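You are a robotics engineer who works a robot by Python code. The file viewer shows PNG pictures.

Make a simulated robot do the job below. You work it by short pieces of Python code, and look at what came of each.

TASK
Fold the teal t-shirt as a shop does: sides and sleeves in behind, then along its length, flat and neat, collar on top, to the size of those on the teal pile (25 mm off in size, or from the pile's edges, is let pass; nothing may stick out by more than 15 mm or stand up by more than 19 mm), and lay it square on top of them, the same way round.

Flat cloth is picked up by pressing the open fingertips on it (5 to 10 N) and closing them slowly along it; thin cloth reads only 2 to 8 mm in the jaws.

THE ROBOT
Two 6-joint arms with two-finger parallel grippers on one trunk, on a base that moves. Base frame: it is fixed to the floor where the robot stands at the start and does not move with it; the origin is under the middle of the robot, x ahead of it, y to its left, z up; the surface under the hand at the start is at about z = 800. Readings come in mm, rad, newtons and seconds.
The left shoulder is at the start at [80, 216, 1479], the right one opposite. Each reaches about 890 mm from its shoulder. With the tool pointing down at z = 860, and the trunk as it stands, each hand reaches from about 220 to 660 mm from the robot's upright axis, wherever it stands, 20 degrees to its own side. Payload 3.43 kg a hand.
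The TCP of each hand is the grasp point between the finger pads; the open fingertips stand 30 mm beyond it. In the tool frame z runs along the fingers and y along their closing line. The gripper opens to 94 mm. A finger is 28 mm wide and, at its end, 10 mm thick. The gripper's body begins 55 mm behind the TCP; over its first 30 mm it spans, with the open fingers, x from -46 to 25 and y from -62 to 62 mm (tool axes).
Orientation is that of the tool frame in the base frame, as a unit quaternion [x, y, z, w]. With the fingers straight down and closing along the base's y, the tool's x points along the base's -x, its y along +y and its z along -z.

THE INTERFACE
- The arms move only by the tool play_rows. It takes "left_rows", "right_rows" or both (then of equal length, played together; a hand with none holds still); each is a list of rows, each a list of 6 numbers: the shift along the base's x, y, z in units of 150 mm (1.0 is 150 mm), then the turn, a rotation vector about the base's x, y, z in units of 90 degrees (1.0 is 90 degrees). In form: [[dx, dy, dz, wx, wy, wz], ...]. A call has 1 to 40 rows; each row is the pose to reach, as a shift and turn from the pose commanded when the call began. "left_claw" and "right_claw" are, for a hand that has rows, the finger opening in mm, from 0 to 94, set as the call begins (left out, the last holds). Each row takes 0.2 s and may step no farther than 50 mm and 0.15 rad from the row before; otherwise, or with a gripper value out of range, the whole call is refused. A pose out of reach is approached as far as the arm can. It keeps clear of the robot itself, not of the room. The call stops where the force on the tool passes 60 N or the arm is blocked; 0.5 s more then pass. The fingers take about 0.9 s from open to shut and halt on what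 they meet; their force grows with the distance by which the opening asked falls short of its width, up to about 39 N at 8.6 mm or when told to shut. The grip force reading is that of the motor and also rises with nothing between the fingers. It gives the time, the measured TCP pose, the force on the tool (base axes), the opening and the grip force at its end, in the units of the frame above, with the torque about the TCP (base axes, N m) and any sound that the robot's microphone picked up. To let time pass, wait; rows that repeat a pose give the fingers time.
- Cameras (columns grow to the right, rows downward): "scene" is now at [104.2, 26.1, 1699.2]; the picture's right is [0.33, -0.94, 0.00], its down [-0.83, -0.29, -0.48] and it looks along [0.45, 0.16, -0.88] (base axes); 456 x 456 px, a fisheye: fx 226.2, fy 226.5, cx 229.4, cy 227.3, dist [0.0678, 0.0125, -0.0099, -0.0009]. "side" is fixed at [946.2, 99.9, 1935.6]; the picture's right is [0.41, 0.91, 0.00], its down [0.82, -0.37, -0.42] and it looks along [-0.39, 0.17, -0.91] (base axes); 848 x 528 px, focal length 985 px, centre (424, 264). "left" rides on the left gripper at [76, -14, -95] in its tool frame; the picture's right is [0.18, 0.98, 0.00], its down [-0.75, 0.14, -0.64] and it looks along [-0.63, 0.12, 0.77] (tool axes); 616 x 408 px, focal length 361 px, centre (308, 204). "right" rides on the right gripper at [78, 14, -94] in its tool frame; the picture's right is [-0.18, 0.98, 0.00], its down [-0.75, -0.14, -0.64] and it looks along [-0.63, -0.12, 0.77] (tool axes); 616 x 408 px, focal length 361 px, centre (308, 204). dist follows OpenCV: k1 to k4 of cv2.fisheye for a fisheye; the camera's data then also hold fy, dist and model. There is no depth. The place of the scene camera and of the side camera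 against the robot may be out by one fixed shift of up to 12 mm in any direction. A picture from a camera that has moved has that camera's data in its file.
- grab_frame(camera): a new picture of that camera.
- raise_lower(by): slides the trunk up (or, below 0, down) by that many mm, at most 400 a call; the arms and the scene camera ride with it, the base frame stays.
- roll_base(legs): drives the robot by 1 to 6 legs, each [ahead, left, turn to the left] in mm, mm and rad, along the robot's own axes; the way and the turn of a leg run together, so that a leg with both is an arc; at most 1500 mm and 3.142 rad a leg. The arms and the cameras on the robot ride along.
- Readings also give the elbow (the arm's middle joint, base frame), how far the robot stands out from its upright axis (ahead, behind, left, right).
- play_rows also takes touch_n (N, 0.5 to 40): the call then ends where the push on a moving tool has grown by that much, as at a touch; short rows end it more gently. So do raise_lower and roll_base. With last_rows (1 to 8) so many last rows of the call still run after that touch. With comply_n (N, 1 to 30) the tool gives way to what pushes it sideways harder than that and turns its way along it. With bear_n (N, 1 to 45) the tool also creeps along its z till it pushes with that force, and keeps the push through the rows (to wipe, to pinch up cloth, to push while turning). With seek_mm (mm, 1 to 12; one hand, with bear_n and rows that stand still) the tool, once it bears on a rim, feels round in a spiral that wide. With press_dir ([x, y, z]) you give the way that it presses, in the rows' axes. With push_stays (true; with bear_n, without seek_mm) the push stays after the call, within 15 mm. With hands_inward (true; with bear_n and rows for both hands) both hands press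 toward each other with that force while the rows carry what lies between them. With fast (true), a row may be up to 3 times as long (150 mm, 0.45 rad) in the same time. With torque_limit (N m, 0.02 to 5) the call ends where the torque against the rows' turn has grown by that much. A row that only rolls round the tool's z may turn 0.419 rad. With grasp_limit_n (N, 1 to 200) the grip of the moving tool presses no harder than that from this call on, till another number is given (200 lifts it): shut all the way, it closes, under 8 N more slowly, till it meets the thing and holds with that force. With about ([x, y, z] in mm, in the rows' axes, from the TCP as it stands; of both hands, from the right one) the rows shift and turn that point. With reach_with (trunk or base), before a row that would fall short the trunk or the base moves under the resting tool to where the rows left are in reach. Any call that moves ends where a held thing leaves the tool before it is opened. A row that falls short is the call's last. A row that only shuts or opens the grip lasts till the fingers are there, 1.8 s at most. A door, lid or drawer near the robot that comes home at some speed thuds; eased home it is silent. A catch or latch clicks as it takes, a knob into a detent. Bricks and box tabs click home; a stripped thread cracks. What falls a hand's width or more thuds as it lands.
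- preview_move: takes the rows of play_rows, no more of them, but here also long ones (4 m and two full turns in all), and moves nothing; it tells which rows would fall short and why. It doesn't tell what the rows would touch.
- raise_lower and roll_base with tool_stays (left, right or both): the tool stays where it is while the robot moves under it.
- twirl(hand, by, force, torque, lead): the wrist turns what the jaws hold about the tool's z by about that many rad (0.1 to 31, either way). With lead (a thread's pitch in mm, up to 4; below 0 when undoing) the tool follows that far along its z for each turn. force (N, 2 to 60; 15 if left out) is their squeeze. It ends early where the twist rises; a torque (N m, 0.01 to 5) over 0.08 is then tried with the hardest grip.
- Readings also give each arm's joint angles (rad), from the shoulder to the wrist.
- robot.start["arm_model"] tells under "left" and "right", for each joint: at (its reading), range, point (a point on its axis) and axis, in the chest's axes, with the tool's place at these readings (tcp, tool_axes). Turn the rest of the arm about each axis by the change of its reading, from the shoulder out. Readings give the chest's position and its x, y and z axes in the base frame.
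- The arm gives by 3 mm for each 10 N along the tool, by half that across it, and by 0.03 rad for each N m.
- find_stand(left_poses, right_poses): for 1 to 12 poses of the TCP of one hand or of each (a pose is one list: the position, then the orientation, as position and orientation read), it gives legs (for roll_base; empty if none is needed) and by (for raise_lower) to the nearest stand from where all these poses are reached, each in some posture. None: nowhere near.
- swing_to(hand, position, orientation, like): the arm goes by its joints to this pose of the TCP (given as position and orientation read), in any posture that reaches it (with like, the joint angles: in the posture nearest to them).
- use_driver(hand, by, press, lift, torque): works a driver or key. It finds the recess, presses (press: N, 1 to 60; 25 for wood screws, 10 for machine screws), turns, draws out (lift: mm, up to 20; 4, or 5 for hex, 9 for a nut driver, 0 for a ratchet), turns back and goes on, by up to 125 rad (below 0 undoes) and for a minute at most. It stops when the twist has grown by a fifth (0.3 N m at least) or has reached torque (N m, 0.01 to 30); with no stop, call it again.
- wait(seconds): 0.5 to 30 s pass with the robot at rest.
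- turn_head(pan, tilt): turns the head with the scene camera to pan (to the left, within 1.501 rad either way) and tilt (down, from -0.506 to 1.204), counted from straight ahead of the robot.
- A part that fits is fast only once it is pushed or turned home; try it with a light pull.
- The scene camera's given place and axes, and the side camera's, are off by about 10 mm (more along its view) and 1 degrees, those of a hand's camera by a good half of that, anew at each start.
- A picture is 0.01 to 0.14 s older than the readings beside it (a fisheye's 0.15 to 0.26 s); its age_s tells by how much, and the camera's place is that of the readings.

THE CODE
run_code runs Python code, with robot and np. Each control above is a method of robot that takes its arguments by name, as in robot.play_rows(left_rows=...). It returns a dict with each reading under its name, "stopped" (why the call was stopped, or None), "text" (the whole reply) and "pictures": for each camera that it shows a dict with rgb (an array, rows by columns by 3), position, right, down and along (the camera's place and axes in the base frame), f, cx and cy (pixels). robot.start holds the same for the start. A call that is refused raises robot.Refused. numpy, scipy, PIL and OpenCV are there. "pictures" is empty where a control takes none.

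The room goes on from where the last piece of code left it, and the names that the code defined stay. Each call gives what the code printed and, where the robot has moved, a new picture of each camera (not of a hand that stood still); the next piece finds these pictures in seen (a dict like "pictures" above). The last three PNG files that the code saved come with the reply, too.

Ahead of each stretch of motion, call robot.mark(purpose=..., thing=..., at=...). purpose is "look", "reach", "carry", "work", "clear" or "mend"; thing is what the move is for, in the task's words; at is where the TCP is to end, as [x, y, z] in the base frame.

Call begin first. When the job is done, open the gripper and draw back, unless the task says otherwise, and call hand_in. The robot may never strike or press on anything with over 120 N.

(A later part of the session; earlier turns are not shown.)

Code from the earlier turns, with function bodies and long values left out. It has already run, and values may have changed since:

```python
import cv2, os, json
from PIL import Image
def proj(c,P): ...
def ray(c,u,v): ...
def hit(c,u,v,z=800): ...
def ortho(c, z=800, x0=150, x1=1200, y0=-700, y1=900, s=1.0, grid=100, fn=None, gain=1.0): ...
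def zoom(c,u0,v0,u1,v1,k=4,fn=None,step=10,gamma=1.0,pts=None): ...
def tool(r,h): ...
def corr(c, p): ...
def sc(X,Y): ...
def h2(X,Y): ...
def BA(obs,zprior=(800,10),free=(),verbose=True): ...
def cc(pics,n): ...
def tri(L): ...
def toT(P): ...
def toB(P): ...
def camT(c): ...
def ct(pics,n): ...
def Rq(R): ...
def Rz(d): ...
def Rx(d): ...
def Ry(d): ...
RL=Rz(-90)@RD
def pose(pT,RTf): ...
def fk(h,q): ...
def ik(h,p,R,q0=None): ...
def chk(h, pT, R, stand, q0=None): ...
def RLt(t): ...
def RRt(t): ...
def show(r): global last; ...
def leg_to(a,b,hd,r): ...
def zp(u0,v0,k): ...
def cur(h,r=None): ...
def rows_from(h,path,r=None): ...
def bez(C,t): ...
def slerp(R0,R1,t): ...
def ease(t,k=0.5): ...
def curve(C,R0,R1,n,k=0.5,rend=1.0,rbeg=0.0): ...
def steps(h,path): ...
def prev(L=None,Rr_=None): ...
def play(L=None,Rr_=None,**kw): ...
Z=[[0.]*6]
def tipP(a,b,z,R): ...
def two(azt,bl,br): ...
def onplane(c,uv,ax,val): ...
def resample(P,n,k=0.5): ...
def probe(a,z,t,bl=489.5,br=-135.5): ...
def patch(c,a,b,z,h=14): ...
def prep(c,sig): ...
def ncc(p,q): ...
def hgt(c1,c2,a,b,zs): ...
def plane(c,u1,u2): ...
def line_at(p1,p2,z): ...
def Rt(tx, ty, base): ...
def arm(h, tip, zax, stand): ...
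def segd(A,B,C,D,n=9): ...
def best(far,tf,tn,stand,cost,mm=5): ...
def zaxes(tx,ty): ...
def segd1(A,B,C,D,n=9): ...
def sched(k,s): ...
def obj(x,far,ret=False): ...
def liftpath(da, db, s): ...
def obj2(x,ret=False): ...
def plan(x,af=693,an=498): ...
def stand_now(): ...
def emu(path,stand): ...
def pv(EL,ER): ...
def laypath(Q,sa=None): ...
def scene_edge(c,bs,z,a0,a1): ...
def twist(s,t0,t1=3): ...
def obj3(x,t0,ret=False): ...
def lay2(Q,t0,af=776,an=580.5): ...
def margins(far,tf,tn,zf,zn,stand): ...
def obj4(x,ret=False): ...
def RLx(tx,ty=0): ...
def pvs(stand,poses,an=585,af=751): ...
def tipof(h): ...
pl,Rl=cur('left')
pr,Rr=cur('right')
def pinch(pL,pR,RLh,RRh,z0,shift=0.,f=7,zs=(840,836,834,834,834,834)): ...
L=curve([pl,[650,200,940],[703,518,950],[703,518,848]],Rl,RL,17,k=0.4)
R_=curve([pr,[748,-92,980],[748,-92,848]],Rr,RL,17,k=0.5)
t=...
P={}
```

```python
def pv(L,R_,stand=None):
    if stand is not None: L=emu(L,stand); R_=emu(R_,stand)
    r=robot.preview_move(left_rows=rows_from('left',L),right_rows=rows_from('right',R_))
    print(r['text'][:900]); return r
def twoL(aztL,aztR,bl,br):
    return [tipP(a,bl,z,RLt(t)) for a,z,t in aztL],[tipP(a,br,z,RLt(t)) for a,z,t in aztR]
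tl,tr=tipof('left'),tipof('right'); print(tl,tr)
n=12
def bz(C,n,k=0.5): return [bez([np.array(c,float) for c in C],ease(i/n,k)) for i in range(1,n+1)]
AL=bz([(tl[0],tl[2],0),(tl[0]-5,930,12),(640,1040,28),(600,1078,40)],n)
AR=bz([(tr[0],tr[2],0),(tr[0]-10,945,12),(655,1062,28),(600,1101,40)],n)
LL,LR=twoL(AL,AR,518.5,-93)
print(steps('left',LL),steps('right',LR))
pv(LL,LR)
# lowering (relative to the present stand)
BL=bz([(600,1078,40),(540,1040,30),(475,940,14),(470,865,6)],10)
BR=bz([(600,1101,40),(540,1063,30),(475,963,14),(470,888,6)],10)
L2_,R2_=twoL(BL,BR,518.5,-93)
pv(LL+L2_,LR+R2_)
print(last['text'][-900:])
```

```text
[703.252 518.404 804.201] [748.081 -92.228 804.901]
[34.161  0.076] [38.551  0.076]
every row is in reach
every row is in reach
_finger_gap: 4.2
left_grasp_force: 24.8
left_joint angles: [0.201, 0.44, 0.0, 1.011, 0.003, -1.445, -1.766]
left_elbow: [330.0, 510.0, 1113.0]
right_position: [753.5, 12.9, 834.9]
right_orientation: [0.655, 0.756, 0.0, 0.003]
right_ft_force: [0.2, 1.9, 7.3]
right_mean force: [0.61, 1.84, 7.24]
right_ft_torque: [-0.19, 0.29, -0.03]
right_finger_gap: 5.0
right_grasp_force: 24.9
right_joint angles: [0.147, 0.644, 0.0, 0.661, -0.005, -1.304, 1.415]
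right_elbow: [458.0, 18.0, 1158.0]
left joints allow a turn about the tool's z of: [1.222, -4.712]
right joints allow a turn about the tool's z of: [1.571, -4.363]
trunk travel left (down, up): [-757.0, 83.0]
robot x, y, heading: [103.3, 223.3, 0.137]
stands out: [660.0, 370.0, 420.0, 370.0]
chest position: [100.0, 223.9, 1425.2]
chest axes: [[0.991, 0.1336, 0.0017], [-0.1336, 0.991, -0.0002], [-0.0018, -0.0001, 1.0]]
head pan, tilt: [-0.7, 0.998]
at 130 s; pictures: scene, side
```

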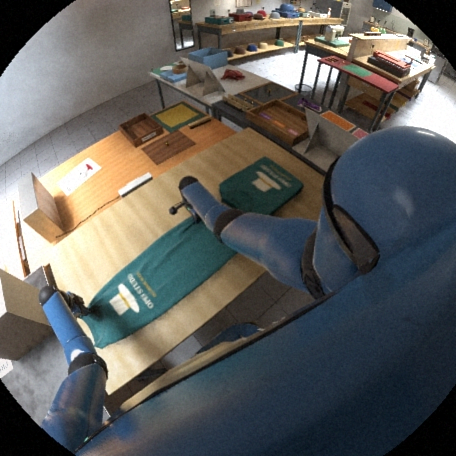

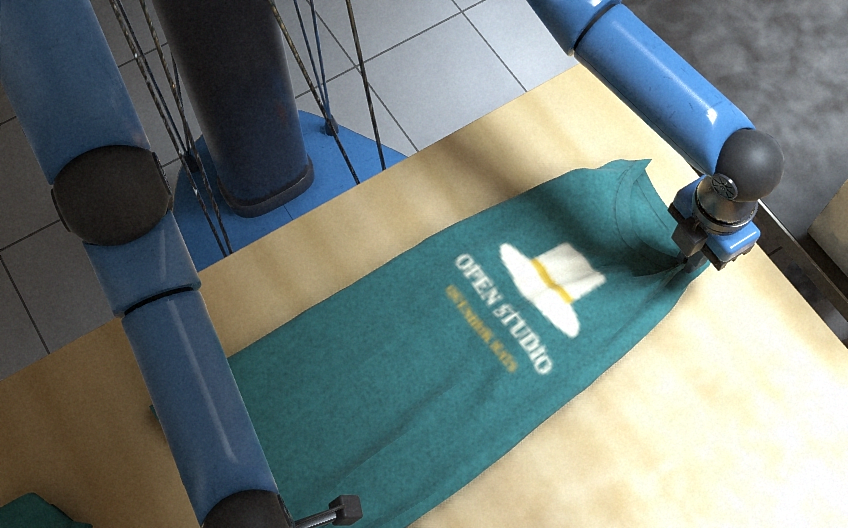

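```python
robot.mark(purpose='mend',thing='teal t-shirt (open the near side again)',at=list(map(float,toB(LL[-1][0]))))
r=play(LL,LR,left_claw=0,right_claw=0,grasp_limit_n=200)
```

```text
t 133.3 stopped None
left T [ 581.   517.8 1097.2] zax [ 0.63  0.   -0.77] F [-1.2 -0.7 -1.4] gap 4.2 grip 24.3 q [0.384, -0.094, 0.0, 2.438, 0.236, -1.691, -1.838]
right T [ 579.5  -94.8 1121.2] zax [ 0.64  0.   -0.77] F [ 1.1 -0.1  0.4] gap 4.0 grip 39.3 q [0.344, -0.051, 0.0, 2.487, 0.227, -1.77, 1.344]
base T [133.4 206.8] head -0.15 chest z 1425.2
at 133 s; pictures: scene, right, left, side
```

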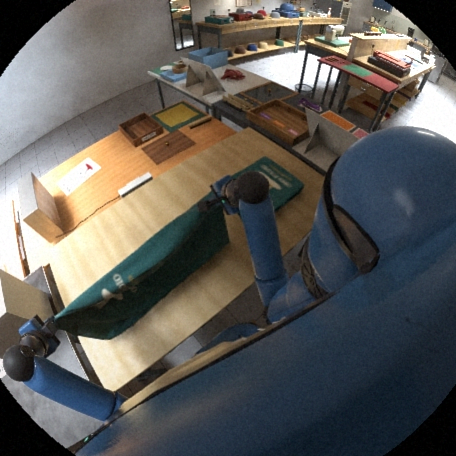

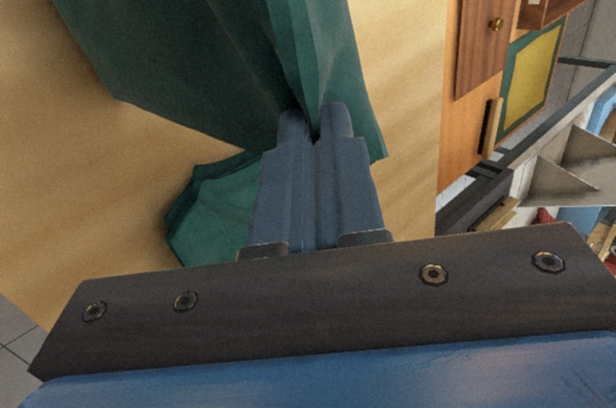

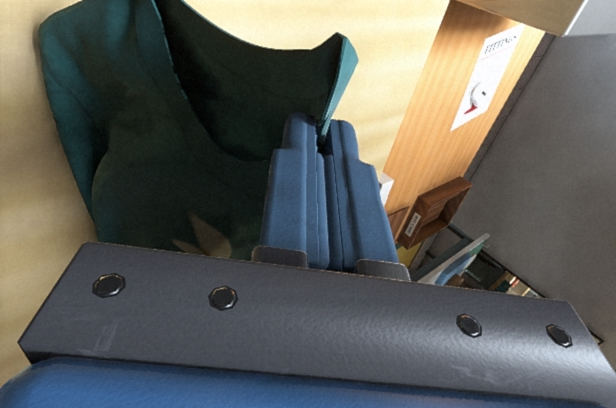

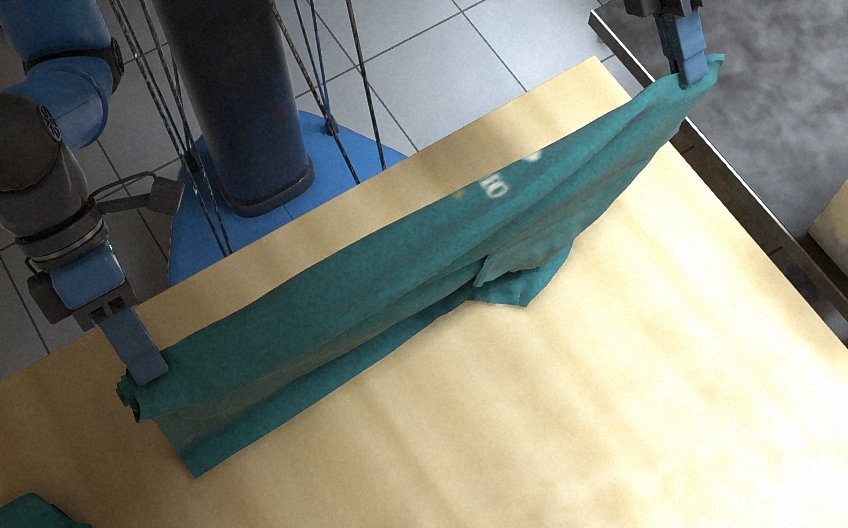

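```python
robot.mark(purpose='mend',thing='teal t-shirt (open the near side again)',at=list(map(float,toB([300,518,895]))))
r=robot.roll_base(legs=[leg_to(-37,206.8,0,last)]); show(r)
tl,tr=tipof('left'),tipof('right'); print(tl,tr)
d=stand_now()[0]-133.4
BL=bz([(tl[0],tl[2],40),(540+d,1040,30),(475+d,940,14),(470+d,865,6)],10)
BR=bz([(tr[0],tr[2],40),(540+d,1063,30),(475+d,963,14),(470+d,888,6)],10)
L2_,R2_=twoL(BL,BR,tl[1],tl[1]-612)
print(steps('left',L2_),steps('right',R2_))
r=pv(L2_,R2_)
if 'every row' in r['text']: r=play(L2_,R2_)
```

```text
t 135.4 stopped None
left T [ 407.9  518.9 1098.3] zax [ 0.64  0.   -0.77] F [-0.2 -1.3 -1.9] gap 4.2 grip 25.0 q [0.384, -0.099, 0.0, 2.442, 0.237, -1.684, -1.84]
right T [ 407.   -92.9 1121.8] zax [ 0.64  0.   -0.77] F [-0.4  0.7 -0.7] gap 4.0 grip 39.2 q [0.346, -0.058, 0.0, 2.489, 0.23, -1.761, 1.342]
base T [-40.  205.3] head -0.27 chest z 1425.2
[ 427.014  518.938 1075.191] [ 426.351  -92.719 1098.844]
[32.233  0.081] [32.254  0.081]
every row is in reach
t 138.6 stopped None
left T [295.3 518.8 894.1] zax [ 0.1   0.   -0.99] F [-0.9 -0.6  0.1] gap 4.0 grip 24.2 q [0.393, -0.29, 0.0, 2.073, 0.037, -1.688, -1.953]
right T [295.7 -91.7 917.1] zax [ 0.11 -0.   -0.99] F [-0.5  0.6 -1. ] gap 4.0 grip 39.1 q [0.34, -0.29, 0.0, 2.145, 0.033, -1.754, 1.236]
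base T [-39.6 205.3] head -0.27 chest z 1425.1
at 139 s; pictures: scene, right, left, side
```

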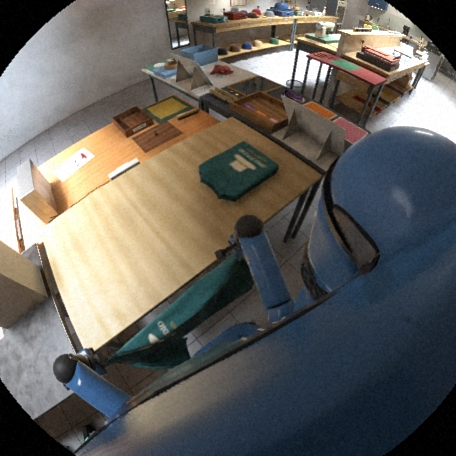

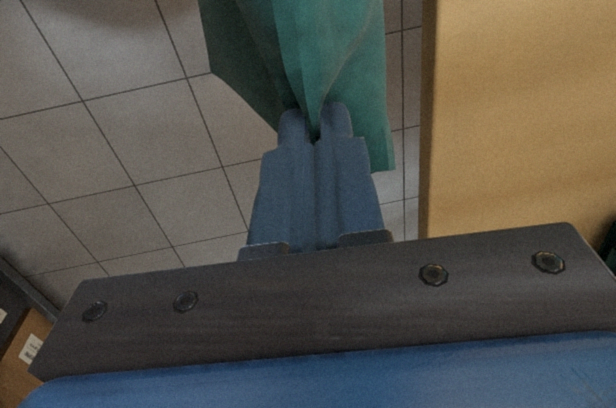

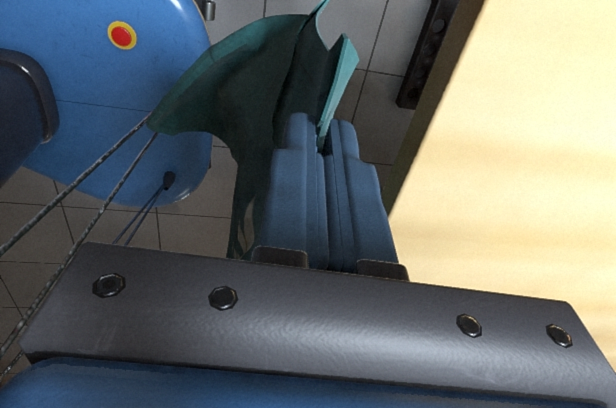

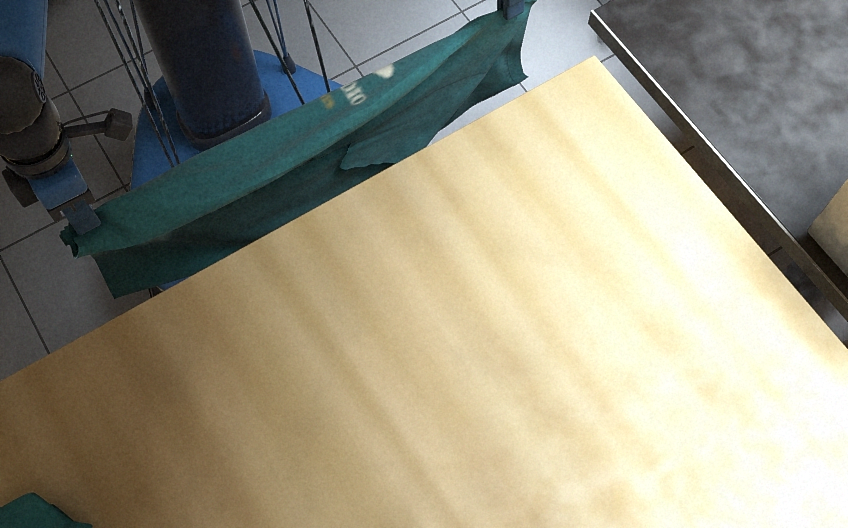

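```python
robot.mark(purpose='mend',thing='teal t-shirt (spread it on the table)',at=list(map(float,toB([725,518,842]))))
r=robot.roll_base(legs=[leg_to(135,206,0,last)]); show(r)
tl,tr=tipof('left'),tipof('right'); print(tl,tr)
n=13
CL=bz([(tl[0],tl[2],6),(560,862,8),(660,845,6),(725,812,3)],n)
CR=bz([(tr[0],tr[2],6),(570,875,8),(680,848,6),(748,812,3)],n)
L3_,R3_=twoL(CL,CR,tl[1],tr[1]-1)
print(steps('left',L3_),steps('right',R3_))
r=pv(L3_,R3_)
if 'every row' in r['text']: r=play(L3_,R3_)
```

```text
t 141.1 stopped None
left T [467.3 522.6 893.8] zax [ 0.1  0.  -1. ] F [-0.  -0.9 -0.2] gap 4.2 grip 24.3 q [0.393, -0.29, 0.0, 2.073, 0.037, -1.689, -1.953]
right T [473.2 -88.  917.1] zax [ 0.11 -0.   -0.99] F [-1.5  0.2 -1.7] gap 4.0 grip 38.7 q [0.34, -0.288, 0.0, 2.145, 0.033, -1.756, 1.236]
base T [134.8 206.3] head 0.54 chest z 1425.1
[470.249 522.61  863.948] [476.336 -88.09  887.269]
[26.201  0.012] [28.624  0.011]
every row is in reach
t 144.1 stopped None
left T [722.4 522.4 842.6] zax [ 0.06  0.01 -1.  ] F [-1.1 -0.  -0.7] gap 4.2 grip 24.6 q [0.187, 0.456, 0.0, 1.014, 0.007, -1.414, -1.766]
right T [746.2 -88.9 842.8] zax [ 0.06 -0.   -1.  ] F [-0.1 -1.2  1.2] gap 4.0 grip 39.2 q [0.164, 0.527, 0.0, 0.895, 0.009, -1.363, 1.414]
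base T [134.7 206.3] head 0.54 chest z 1425.2
at 144 s; pictures: scene, right, left, side
```

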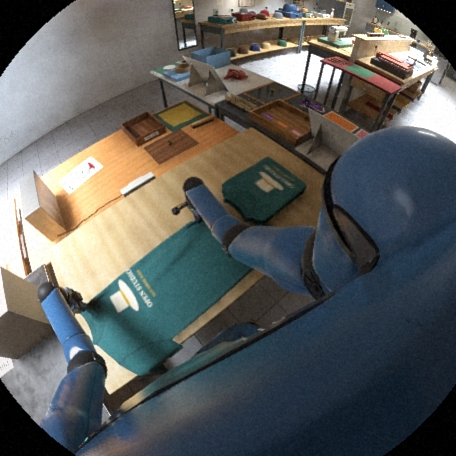

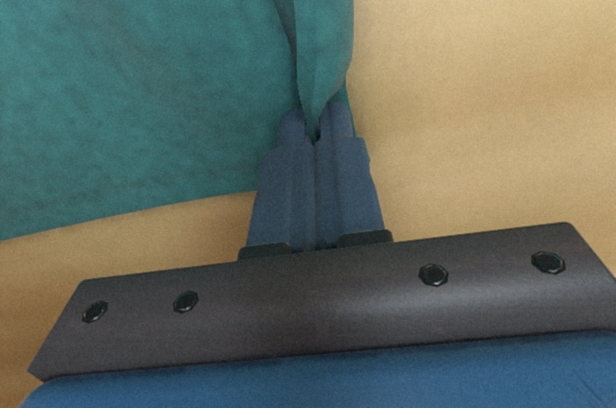

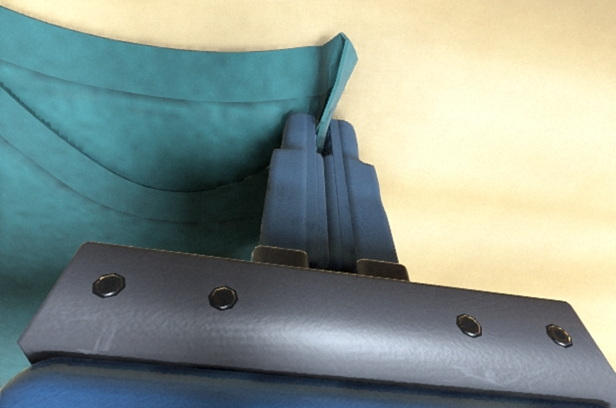

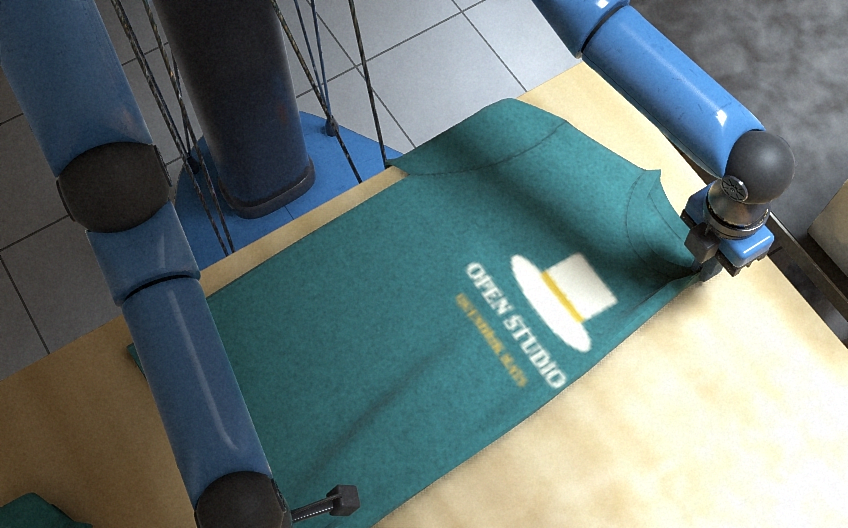

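```python
o=ortho(ct(seen,'side'),z=803,x0=330,x1=830,y0=-200,y1=650,s=1.8,grid=50,fn='o1.png')
o=ortho(ct(seen,'scene'),z=803,x0=330,x1=830,y0=-200,y1=650,s=1.8,grid=50,fn='o2.png',gain=1.3)
o=ortho(ct(seen,'right'),z=803,x0=380,x1=830,y0=-250,y1=150,s=1.8,grid=50,fn='o3.png',gain=1.3)
```

```text
at 144 s; pictures: o1.png, o2.png, o3.png
```

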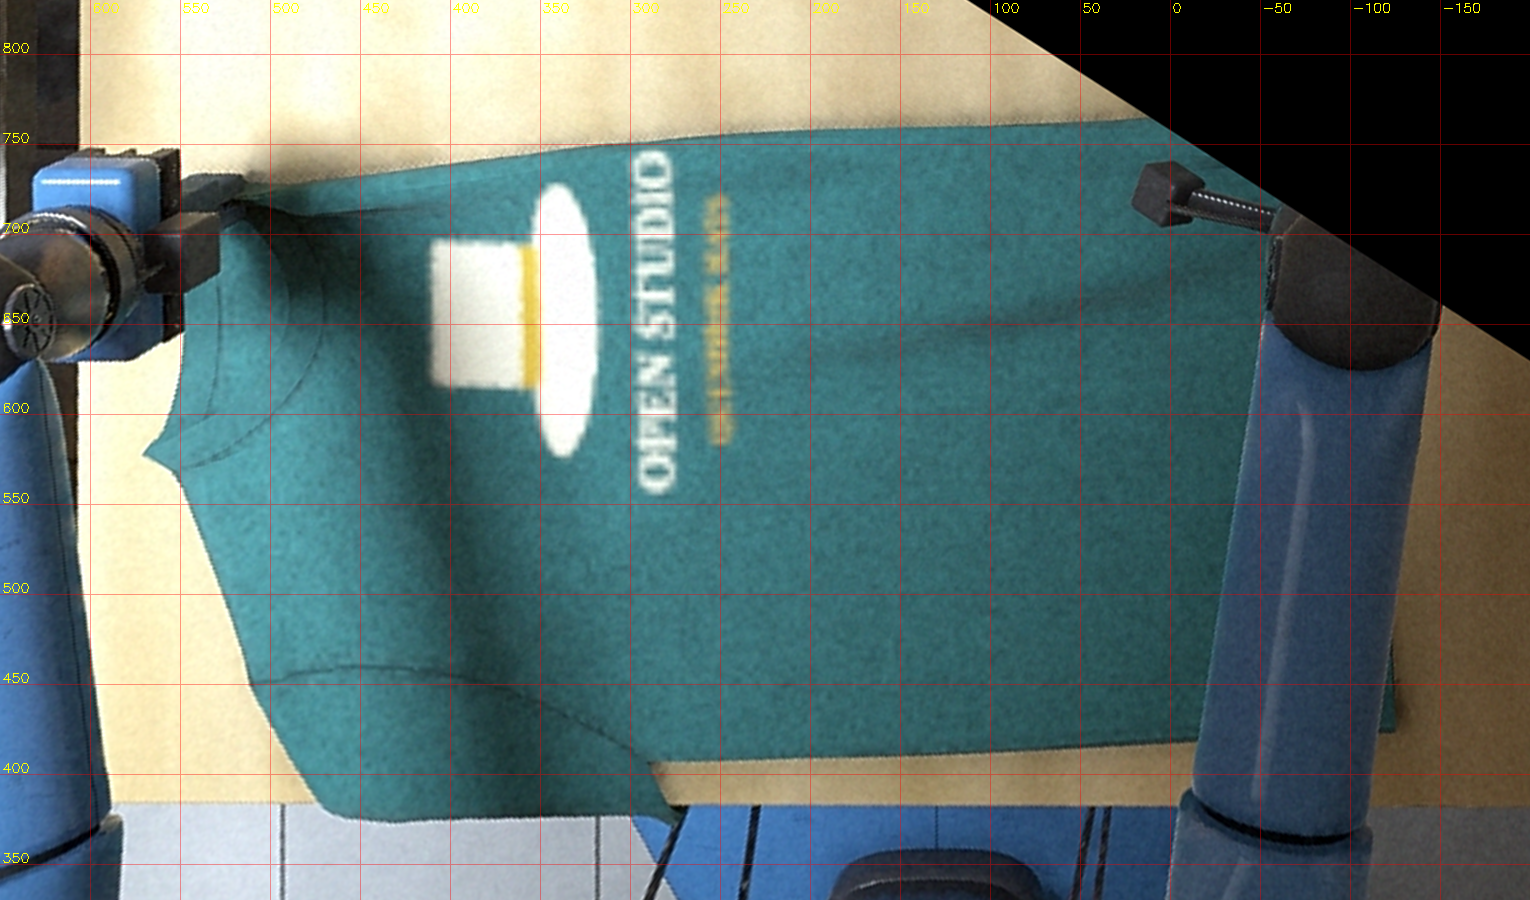

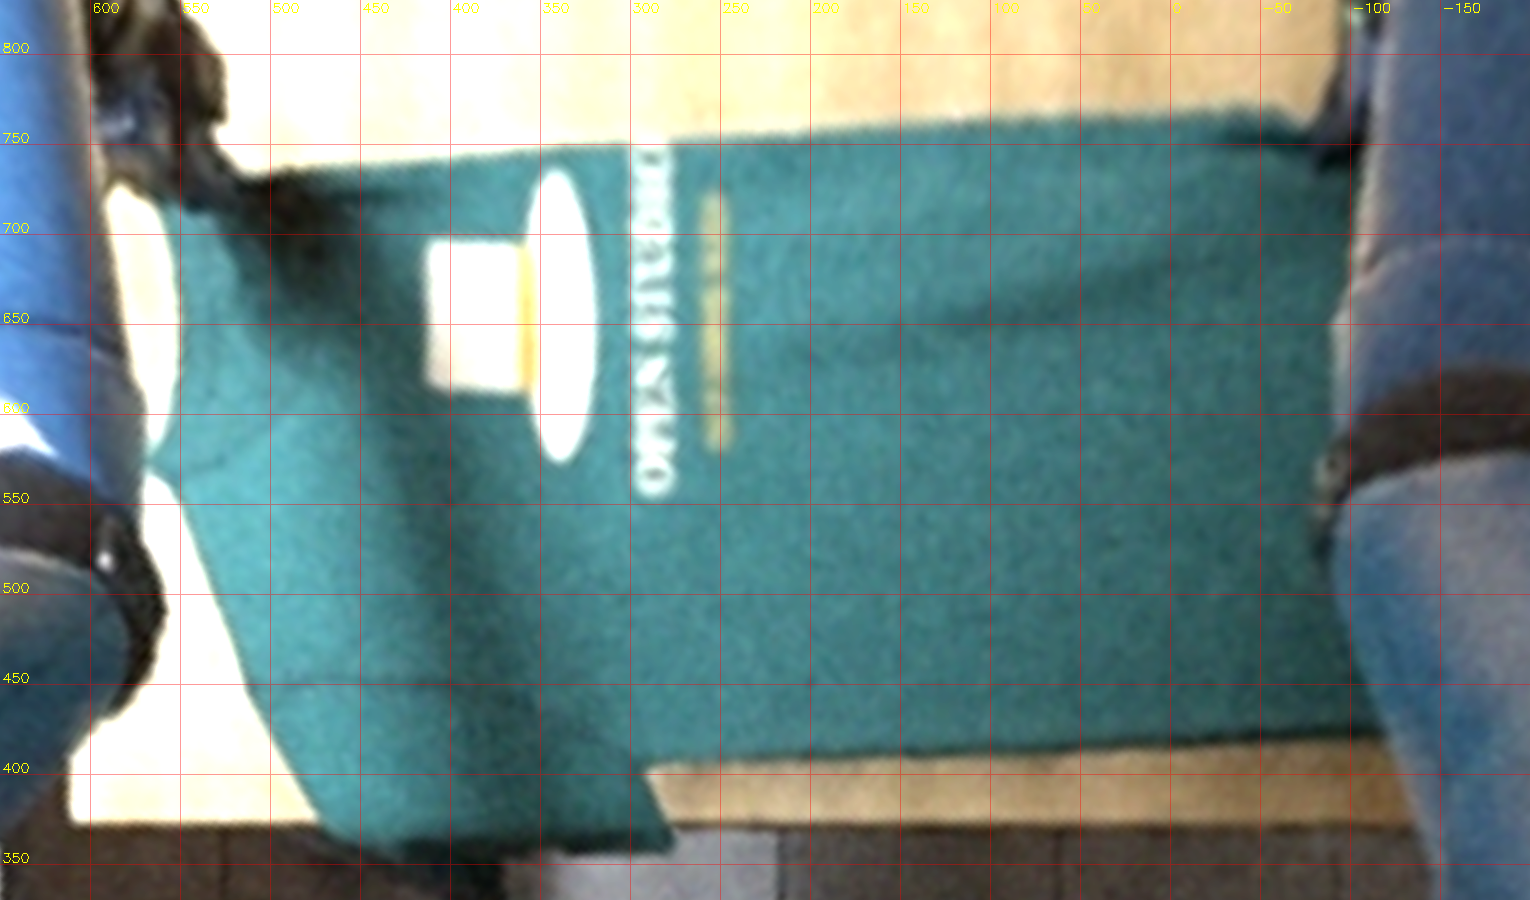

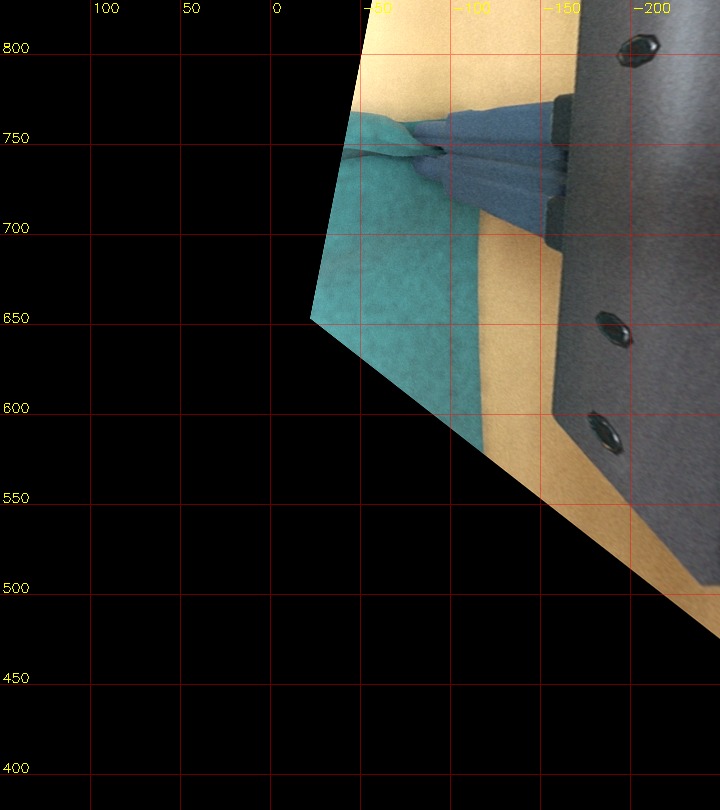

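```python
def seg(pts,n):  # polyline (a,z,t) -> n evenly spaced
    return resample(pts,n,0.0)
def chkpath(azt,stand,half=307,label=''):
    L,R_=twoL(azt,azt,stand[1]+half,stand[1]-half)
    L=emu(L,stand); R_=emu(R_,stand)
    r=robot.preview_move(left_rows=rows_from('left',L),right_rows=rows_from('right',R_))
    print(label,stand,'->',r['text'][:420].replace('\n',' | '))
F1=[(535,804,0),(560,900,8),(650,1050,25),(780,1200,42),(880,1290,55),(900,1320,60),(800,1250,48),(720,1100,30),(640,940,15),(556,815,5),(536,815,3)]
F2=[(805,804,0),(785,804,0),(700,900,8),(620,990,16),(568,1052,20),(640,1020,18),(720,930,10),(795,816,0),(815,816,0)]
for st in [(135,206,1425,0),(165,206,1425,0),(165,206,1460,0),(165,206,1479,0),(165,206,1400,0)]:
    chkpath(F1,st,label='F1'); chkpath(F2,st,label='F2')
```

```text
F1 (135, 206, 1425, 0) -> every row is in reach
F2 (135, 206, 1425, 0) -> left hand would fall short: row 1, 2, 5, 8, 9 (row 1: the arm is stretched; short by 26.0 mm and 0.017 rad; the last pose is in reach with the trunk moved by -200.0 mm; with reach_with the robot looks for a place from which the rows are in reach) | right hand would fall short: row 1, 2, 5, 8, 9 (row 1: the arm is stretched; short by 26.0 mm and 0.035 rad; the last pose is in reach with the trunk moved by -200.0 mm; wit
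F1 (165, 206, 1425, 0) -> every row is in reach
F2 (165, 206, 1425, 0) -> left hand would fall short: row 5 (row 5: joint 5 at its end (1 is at the shoulder); short by 30.0 mm and 0.017 rad; the last pose is in reach with the trunk moved by -150.0 mm; with reach_with the robot looks for a place from which the rows are in reach) | right hand would fall short: row 5, 6, 9 (row 5: joint 5 at its end (1 is at the shoulder); short by 32.0 mm and 0.017 rad; the last pose is in reach with the trunk
F1 (165, 206, 1460, 0) -> every row is in reach
F2 (165, 206, 1460, 0) -> left hand would fall short: row 1, 2, 8, 9 (row 1: the arm is stretched; short by 19.0 mm and 0.017 rad; the last pose is in reach with the trunk moved by -150.0 mm; with reach_with the robot looks for a place from which the rows are in reach) | right hand would fall short: row 1, 2, 8, 9 (row 1: the arm is stretched; short by 21.0 mm and 0.017 rad; the last pose is in reach with the trunk moved by -150.0 mm; with reac
F1 (165, 206, 1479, 0) -> every row is in reach
F2 (165, 206, 1479, 0) -> left hand would fall short: row 1, 2, 8, 9 (row 1: the arm is stretched; short by 30.0 mm and 0.017 rad; the last pose is in reach with the trunk moved by -200.0 mm; with reach_with the robot looks for a place from which the rows are in reach) | right hand would fall short: row 1, 2, 8, 9 (row 1: the arm is stretched; short by 34.0 mm and 0.035 rad; the last pose is in reach with the trunk moved by -200.0 mm; with reac
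F1 (165, 206, 1400, 0) -> every row is in reach
F2 (165, 206, 1400, 0) -> left hand would fall short: row 5, 6 (row 5: joint 5 at its end (1 is at the shoulder); short by 73.0 mm and 0.052 rad; another posture of the arm reaches the last pose; with reach_with the robot looks for a place from which the rows are in reach) | right hand would fall short: row 5, 6 (row 5: joint 5 at its end (1 is at the shoulder); short by 74.0 mm and 0.052 rad; another posture of the arm reaches the last pose; w
at 145 s; pictures: scene, side
```

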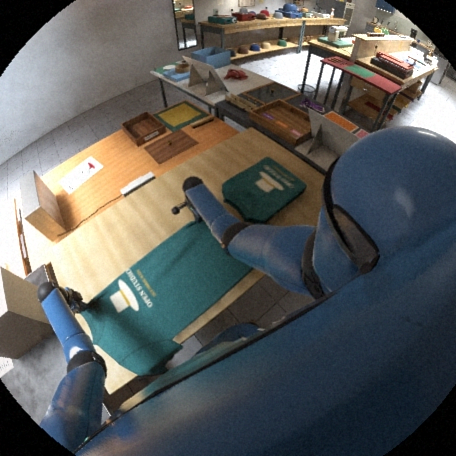

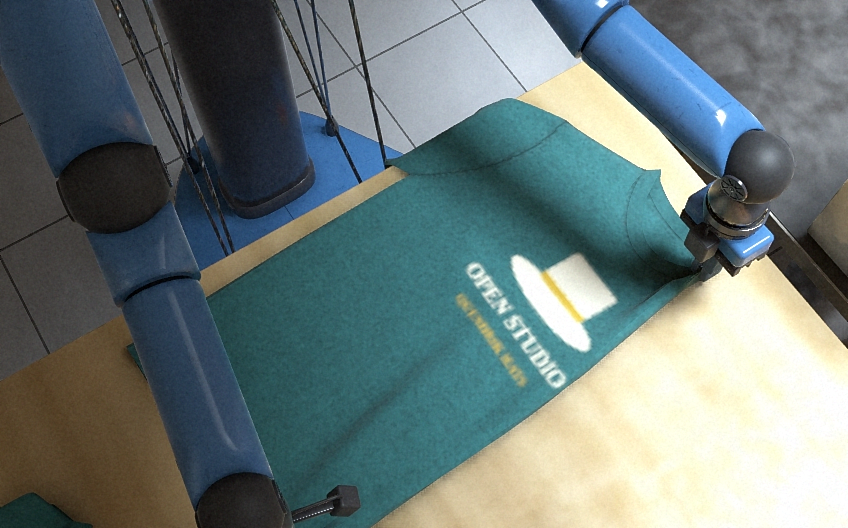

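```python
st=(134.7,206.3,1425,0.5)
for top in [[(700,1100,35),(900,1270,60),(980,1310,70)],[(700,1100,35),(900,1270,60),(1020,1310,78)],[(700,1100,35),(900,1270,60),(1060,1310,82)],[(700,1100,35),(900,1170,55),(950,1170,62)],[(700,1100,35),(850,1060,45)],[(700,1100,35),(850,1060,35)],[(700,1100,35),(800,1060,25)]]:
    chkpath([(535,804,0),(560,900,8)]+top,st,label=str(top[-1]))
```

```text
(980, 1310, 70) (134.7, 206.3, 1425, 0.5) -> every row is in reach
(1020, 1310, 78) (134.7, 206.3, 1425, 0.5) -> every row is in reach
(1060, 1310, 82) (134.7, 206.3, 1425, 0.5) -> every row is in reach
(950, 1170, 62) (134.7, 206.3, 1425, 0.5) -> every row is in reach
(850, 1060, 45) (134.7, 206.3, 1425, 0.5) -> every row is in reach
(850, 1060, 35) (134.7, 206.3, 1425, 0.5) -> every row is in reach
(800, 1060, 25) (134.7, 206.3, 1425, 0.5) -> every row is in reach
at 145 s; pictures: scene, side
```

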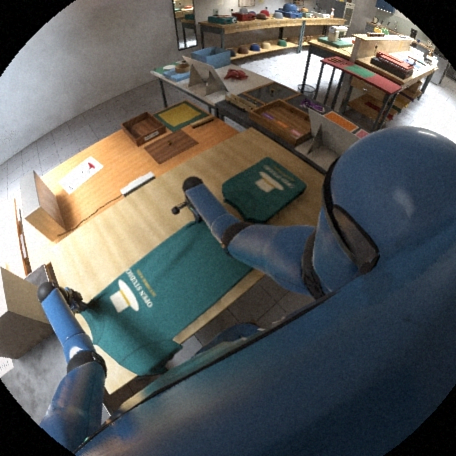

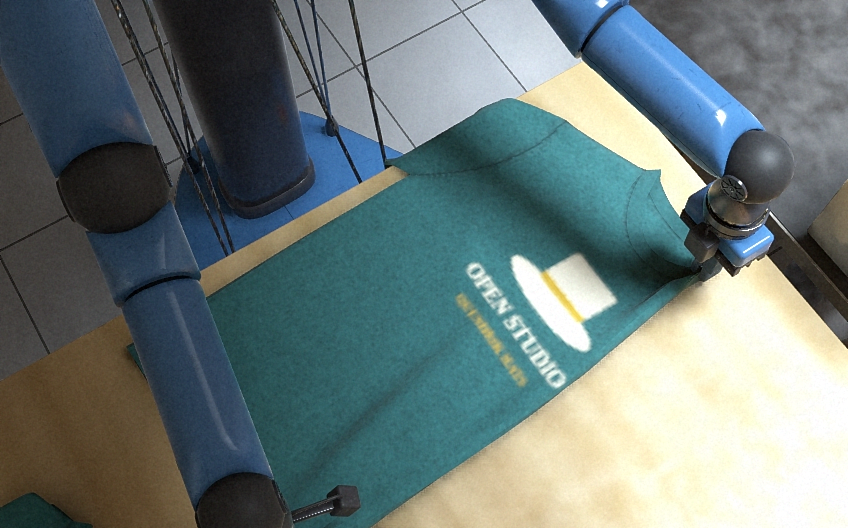

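```python
pl,Rl=cur('left'); pr,Rr=cur('right')
robot.mark(purpose='reach',thing='teal t-shirt (near fold line)',at=list(map(float,toB([532,517,850]))))
L=[(pl+[0,0,1],Rl),(pl+[0,0,4],Rl)]+curve([pl+[0,0,4],pl+[0,0,75],np.array([545,517,915.]),np.array([532,517,852.])],Rl,RL,9)
R_=[(pr+[0,0,1],Rr),(pr+[0,0,4],Rr)]+curve([pr+[0,0,4],pr+[0,0,75],np.array([552,-98,915.]),np.array([539,-98,852.])],Rr,RL,9)
print(steps('left',L),steps('right',R_))
r=pv(L,R_)
if 'every row' in r['text']: r=play(L,R_,left_claw=46,right_claw=46)
```

```text
[38.017  0.006] [41.5    0.007]
every row is in reach
t 147.5 stopped None
left T [532.1 517.3 852.1] zax [ 0. -0. -1.] F [0.7 0.3 1.3] gap 46.0 grip 0.1 q [0.279, -0.073, 0.0, 1.749, 0.003, -1.672, -1.847]
right T [538.1 -97.9 851.3] zax [-0.01  0.   -1.  ] F [ 0.1 -0.  -0.8] gap 46.4 grip 0.0 q [0.281, -0.058, 0.0, 1.73, -0.003, -1.679, 1.292]
base T [134.7 206.3] head 0.54 chest z 1425.2
at 147 s; pictures: scene, right, left, side
```

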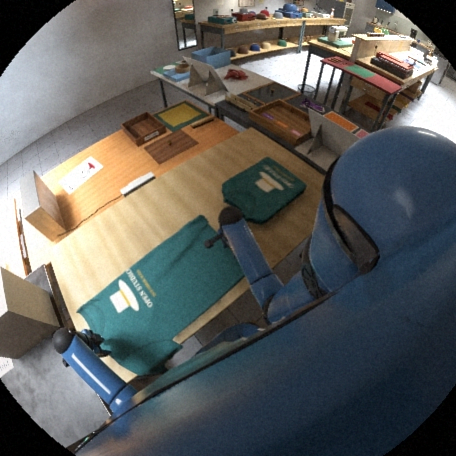

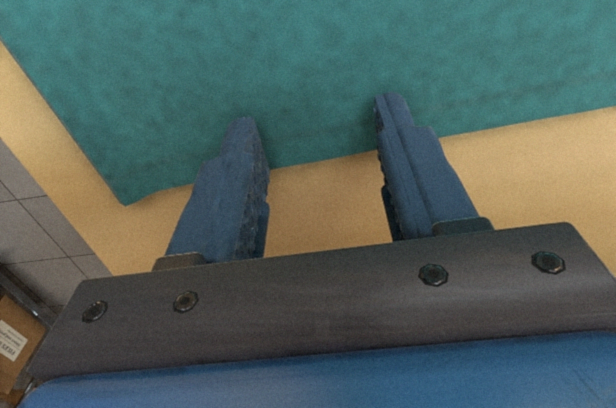

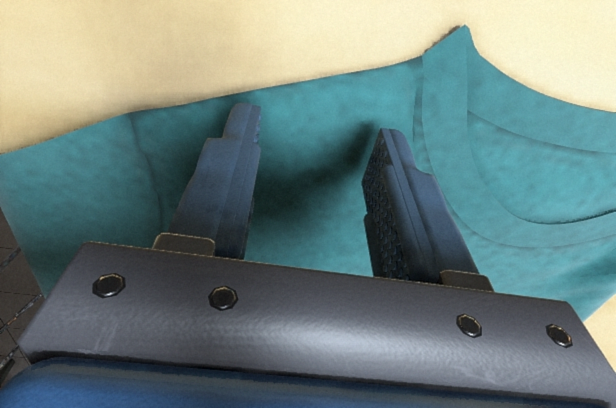

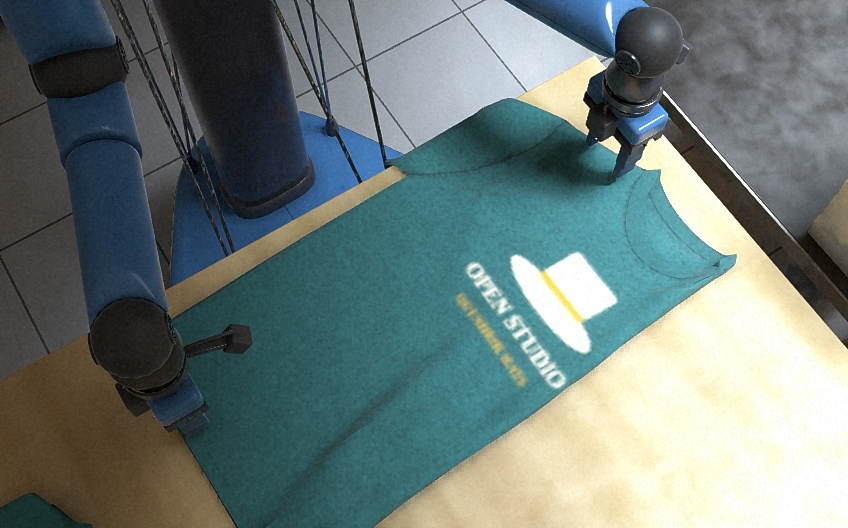

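```python
def markpts(o,pts,x1,y1,s):
    o=o.copy()
    for a,b in pts: cv2.drawMarker(o,(int((y1-b)*s),int((x1-a)*s)),(255,255,0),cv2.MARKER_CROSS,14,1)
    return o
oL=ortho(ct(seen,'left'),z=803,x0=400,x1=680,y0=420,y1=620,s=2.5,grid=50,gain=1.1)
oL=markpts(oL,[(532,517),(509,517),(555,517)],680,620,2.5)
oR=ortho(ct(seen,'right'),z=803,x0=400,x1=680,y0=-200,y1=0,s=2.5,grid=50,gain=1.4)
oR=markpts(oR,[(539,-98),(516,-98),(562,-98)],680,0,2.5)
Image.fromarray(np.hstack([oL,oR])).save('o1.png')
```

```text
at 147 s; pictures: o1.png
```

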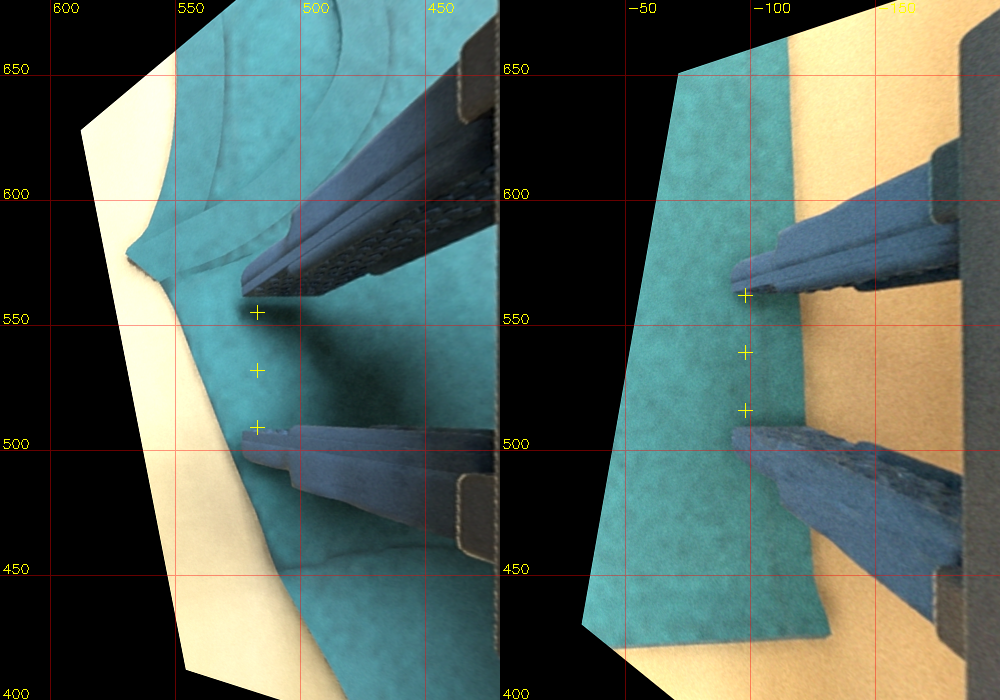

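```python
robot.mark(purpose='reach',thing='teal t-shirt (near fold line)',at=list(map(float,toB([532,513,834]))))
pinch((532,513),(540,-98),RL,RL,0)
```

```text
t 148.9 stopped None
left T [531.8 513.2 832.6] zax [-0. -0. -1.] F [-0.6  0.2  3.9] gap 46.0 grip 0.1 q [0.265, -0.068, 0.0, 1.679, 0.002, -1.62, -1.841]
right T [540.1 -98.3 832.7] zax [ 0. -0. -1.] F [-0.7 -0.   7.2] gap 46.4 grip 0.6 q [0.283, -0.054, 0.0, 1.665, 0.0, -1.609, 1.29]
base T [134.7 206.3] head 0.54 chest z 1425.2
no contact
at 149 s; pictures: scene, right, left, side
```

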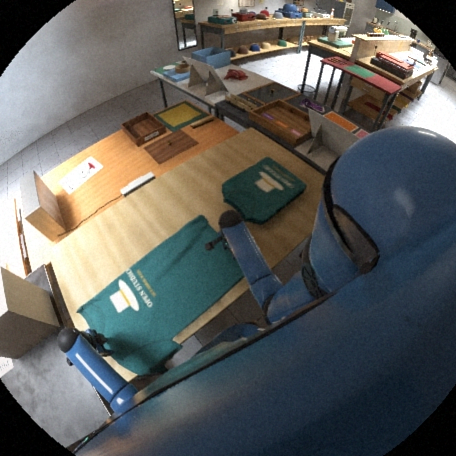

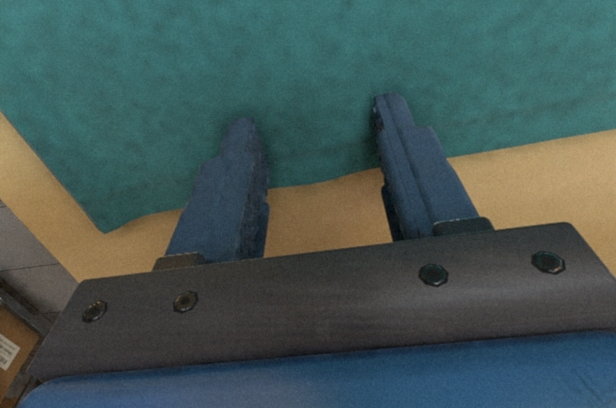

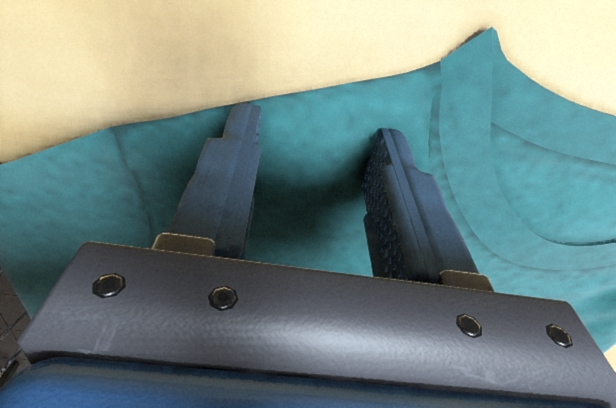

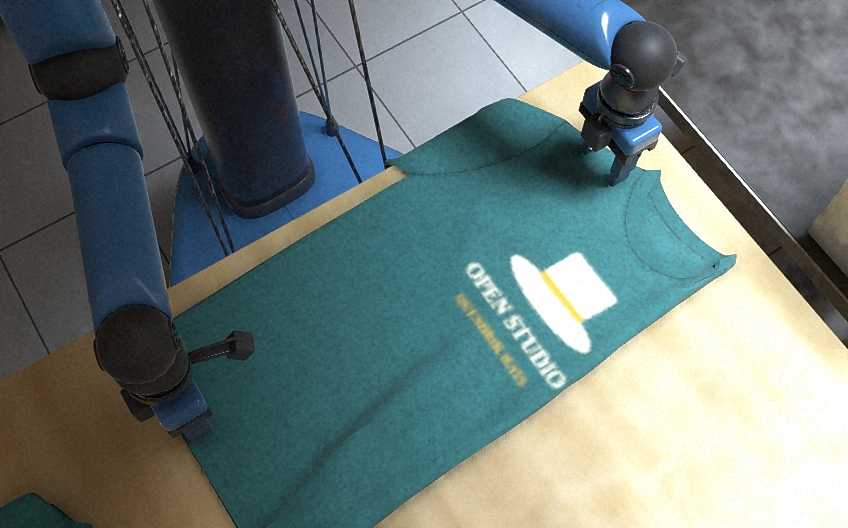

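```python
r=robot.play_rows(left_rows=[Z]*3,right_rows=[Z]*3,bear_n=7); show(r)
if min(r['left_ft_force'][2],r['right_ft_force'][2])>4.5:
    r=robot.play_rows(left_rows=[Z]*9,right_rows=[Z]*9,left_claw=0,right_claw=0,bear_n=7,grasp_limit_n=25); show(r)
```

```text
Traceback (most recent call last):
  File "code91", line 2, in <module>
    r=robot.play_rows(left_rows=[Z]*3,right_rows=[Z]*3,bear_n=7); show(r)
Refused: a row must be a list of 6 entries
at 149 s; pictures: none, as the robot has not moved
```

```python
print(Z)
Z0=[0.0]*6
r=robot.play_rows(left_rows=[Z0]*3,right_rows=[Z0]*3,bear_n=7); show(r)
if min(r['left_ft_force'][2],r['right_ft_force'][2])>4.5:
    r=robot.play_rows(left_rows=[Z0]*9,right_rows=[Z0]*9,left_claw=0,right_claw=0,bear_n=7,grasp_limit_n=25); show(r)
```

```text
[[0.0, 0.0, 0.0, 0.0, 0.0, 0.0]]
t 149.7 stopped None
left T [531.8 513.4 832.3] zax [-0.01 -0.01 -1.  ] F [-1.3 -1.2  6.8] gap 46.0 grip 0.0 q [0.267, -0.068, 0.0, 1.679, 0.002, -1.618, -1.843]
right T [540.  -98.3 832.7] zax [ 0.01 -0.   -1.  ] F [-0.6 -0.   7.4] gap 46.4 grip 0.3 q [0.283, -0.054, 0.0, 1.665, 0.0, -1.607, 1.29]
base T [134.7 206.3] head 0.54 chest z 1425.2
t 153.5 stopped None
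left T [532.5 513.  832.3] zax [-0. -0. -1.] F [1.5 1.1 6. ] gap 3.8 grip 23.7 q [0.264, -0.07, 0.0, 1.682, 0.0, -1.614, -1.841]
right T [540.6 -98.3 832.9] zax [ 0. -0. -1.] F [1.8 0.  7.3] gap 3.4 grip 24.7 q [0.283, -0.051, 0.0, 1.663, 0.0, -1.611, 1.292]
base T [134.7 206.3] head 0.54 chest z 1425.2
at 154 s; pictures: scene, right, left, side
```

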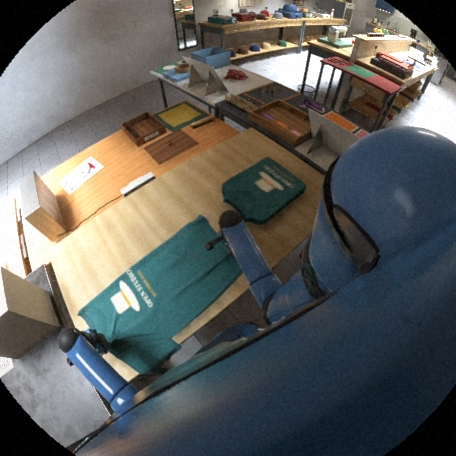

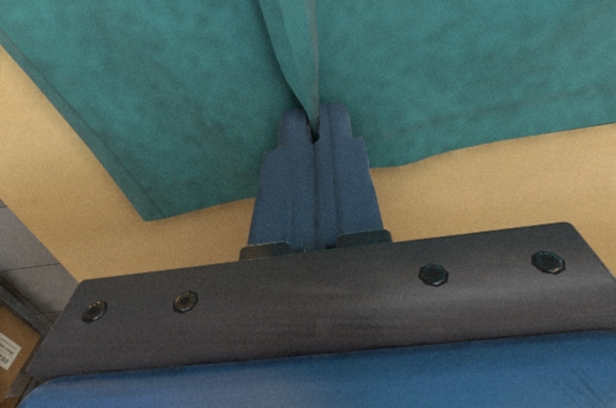

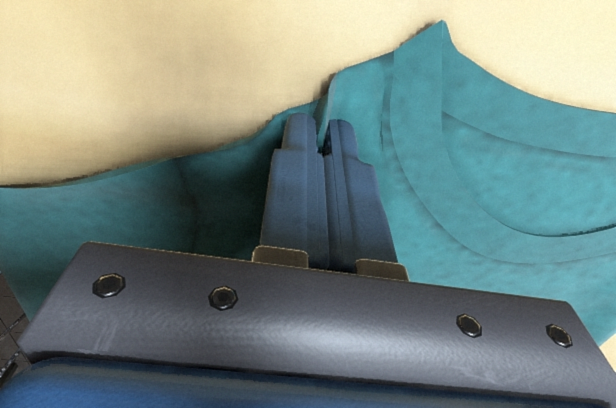

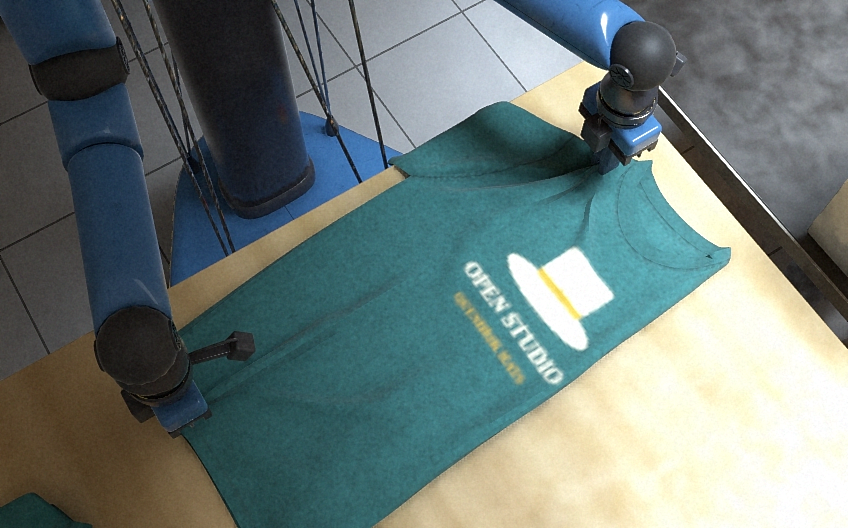

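```python
tl,tr=tipof('left'),tipof('right')
n=26
AL=bz([(tl[0],tl[2],0),(tl[0]+8,1000,14),(740,1290,52),(1040,1329,78)],n)
AR=bz([(tr[0],tr[2],0),(tr[0]+6,1003,14),(740,1296,52),(1040,1335,78)],n)
LL=[tipP(a,513+1.5*min(1,(i+1)/6),z,RLt(t)) for i,(a,z,t) in enumerate(AL)]
LR=[tipP(a,-98.3-1.5*min(1,(i+1)/6),z,RLt(t)) for i,(a,z,t) in enumerate(AR)]
print(steps('left',LL),steps('right',LR))
r=pv(LL,LR)
if 'every row' in r['text'] and steps('left',LL)[0]<50 and steps('right',LR)[0]<50:
    robot.mark(purpose='work',thing='teal t-shirt (fold the near side behind)',at=list(map(float,toB(LL[-1][0]))))
    r=play(LL,LR,left_claw=0,right_claw=0,grasp_limit_n=200)
```

```text
[37.052  0.074] [36.898  0.074]
every row is in reach
t 159.3 stopped None
left T [1009.8  514.1 1332.5] zax [ 0.98 -0.   -0.22] F [-0.7  0.9 -3.5] gap 3.4 grip 38.8 q [0.145, 0.932, 0.0, 1.203, 0.208, -0.798, -1.752]
right T [1010.8  -99.6 1338.9] zax [ 0.98  0.01 -0.21] F [ 1.3 -0.3 -1. ] gap 3.0 grip 39.0 q [0.162, 0.937, 0.0, 1.208, 0.223, -0.803, 1.384]
base T [134.7 206.3] head 0.54 chest z 1425.2
at 159 s; pictures: scene, right, left, side
```

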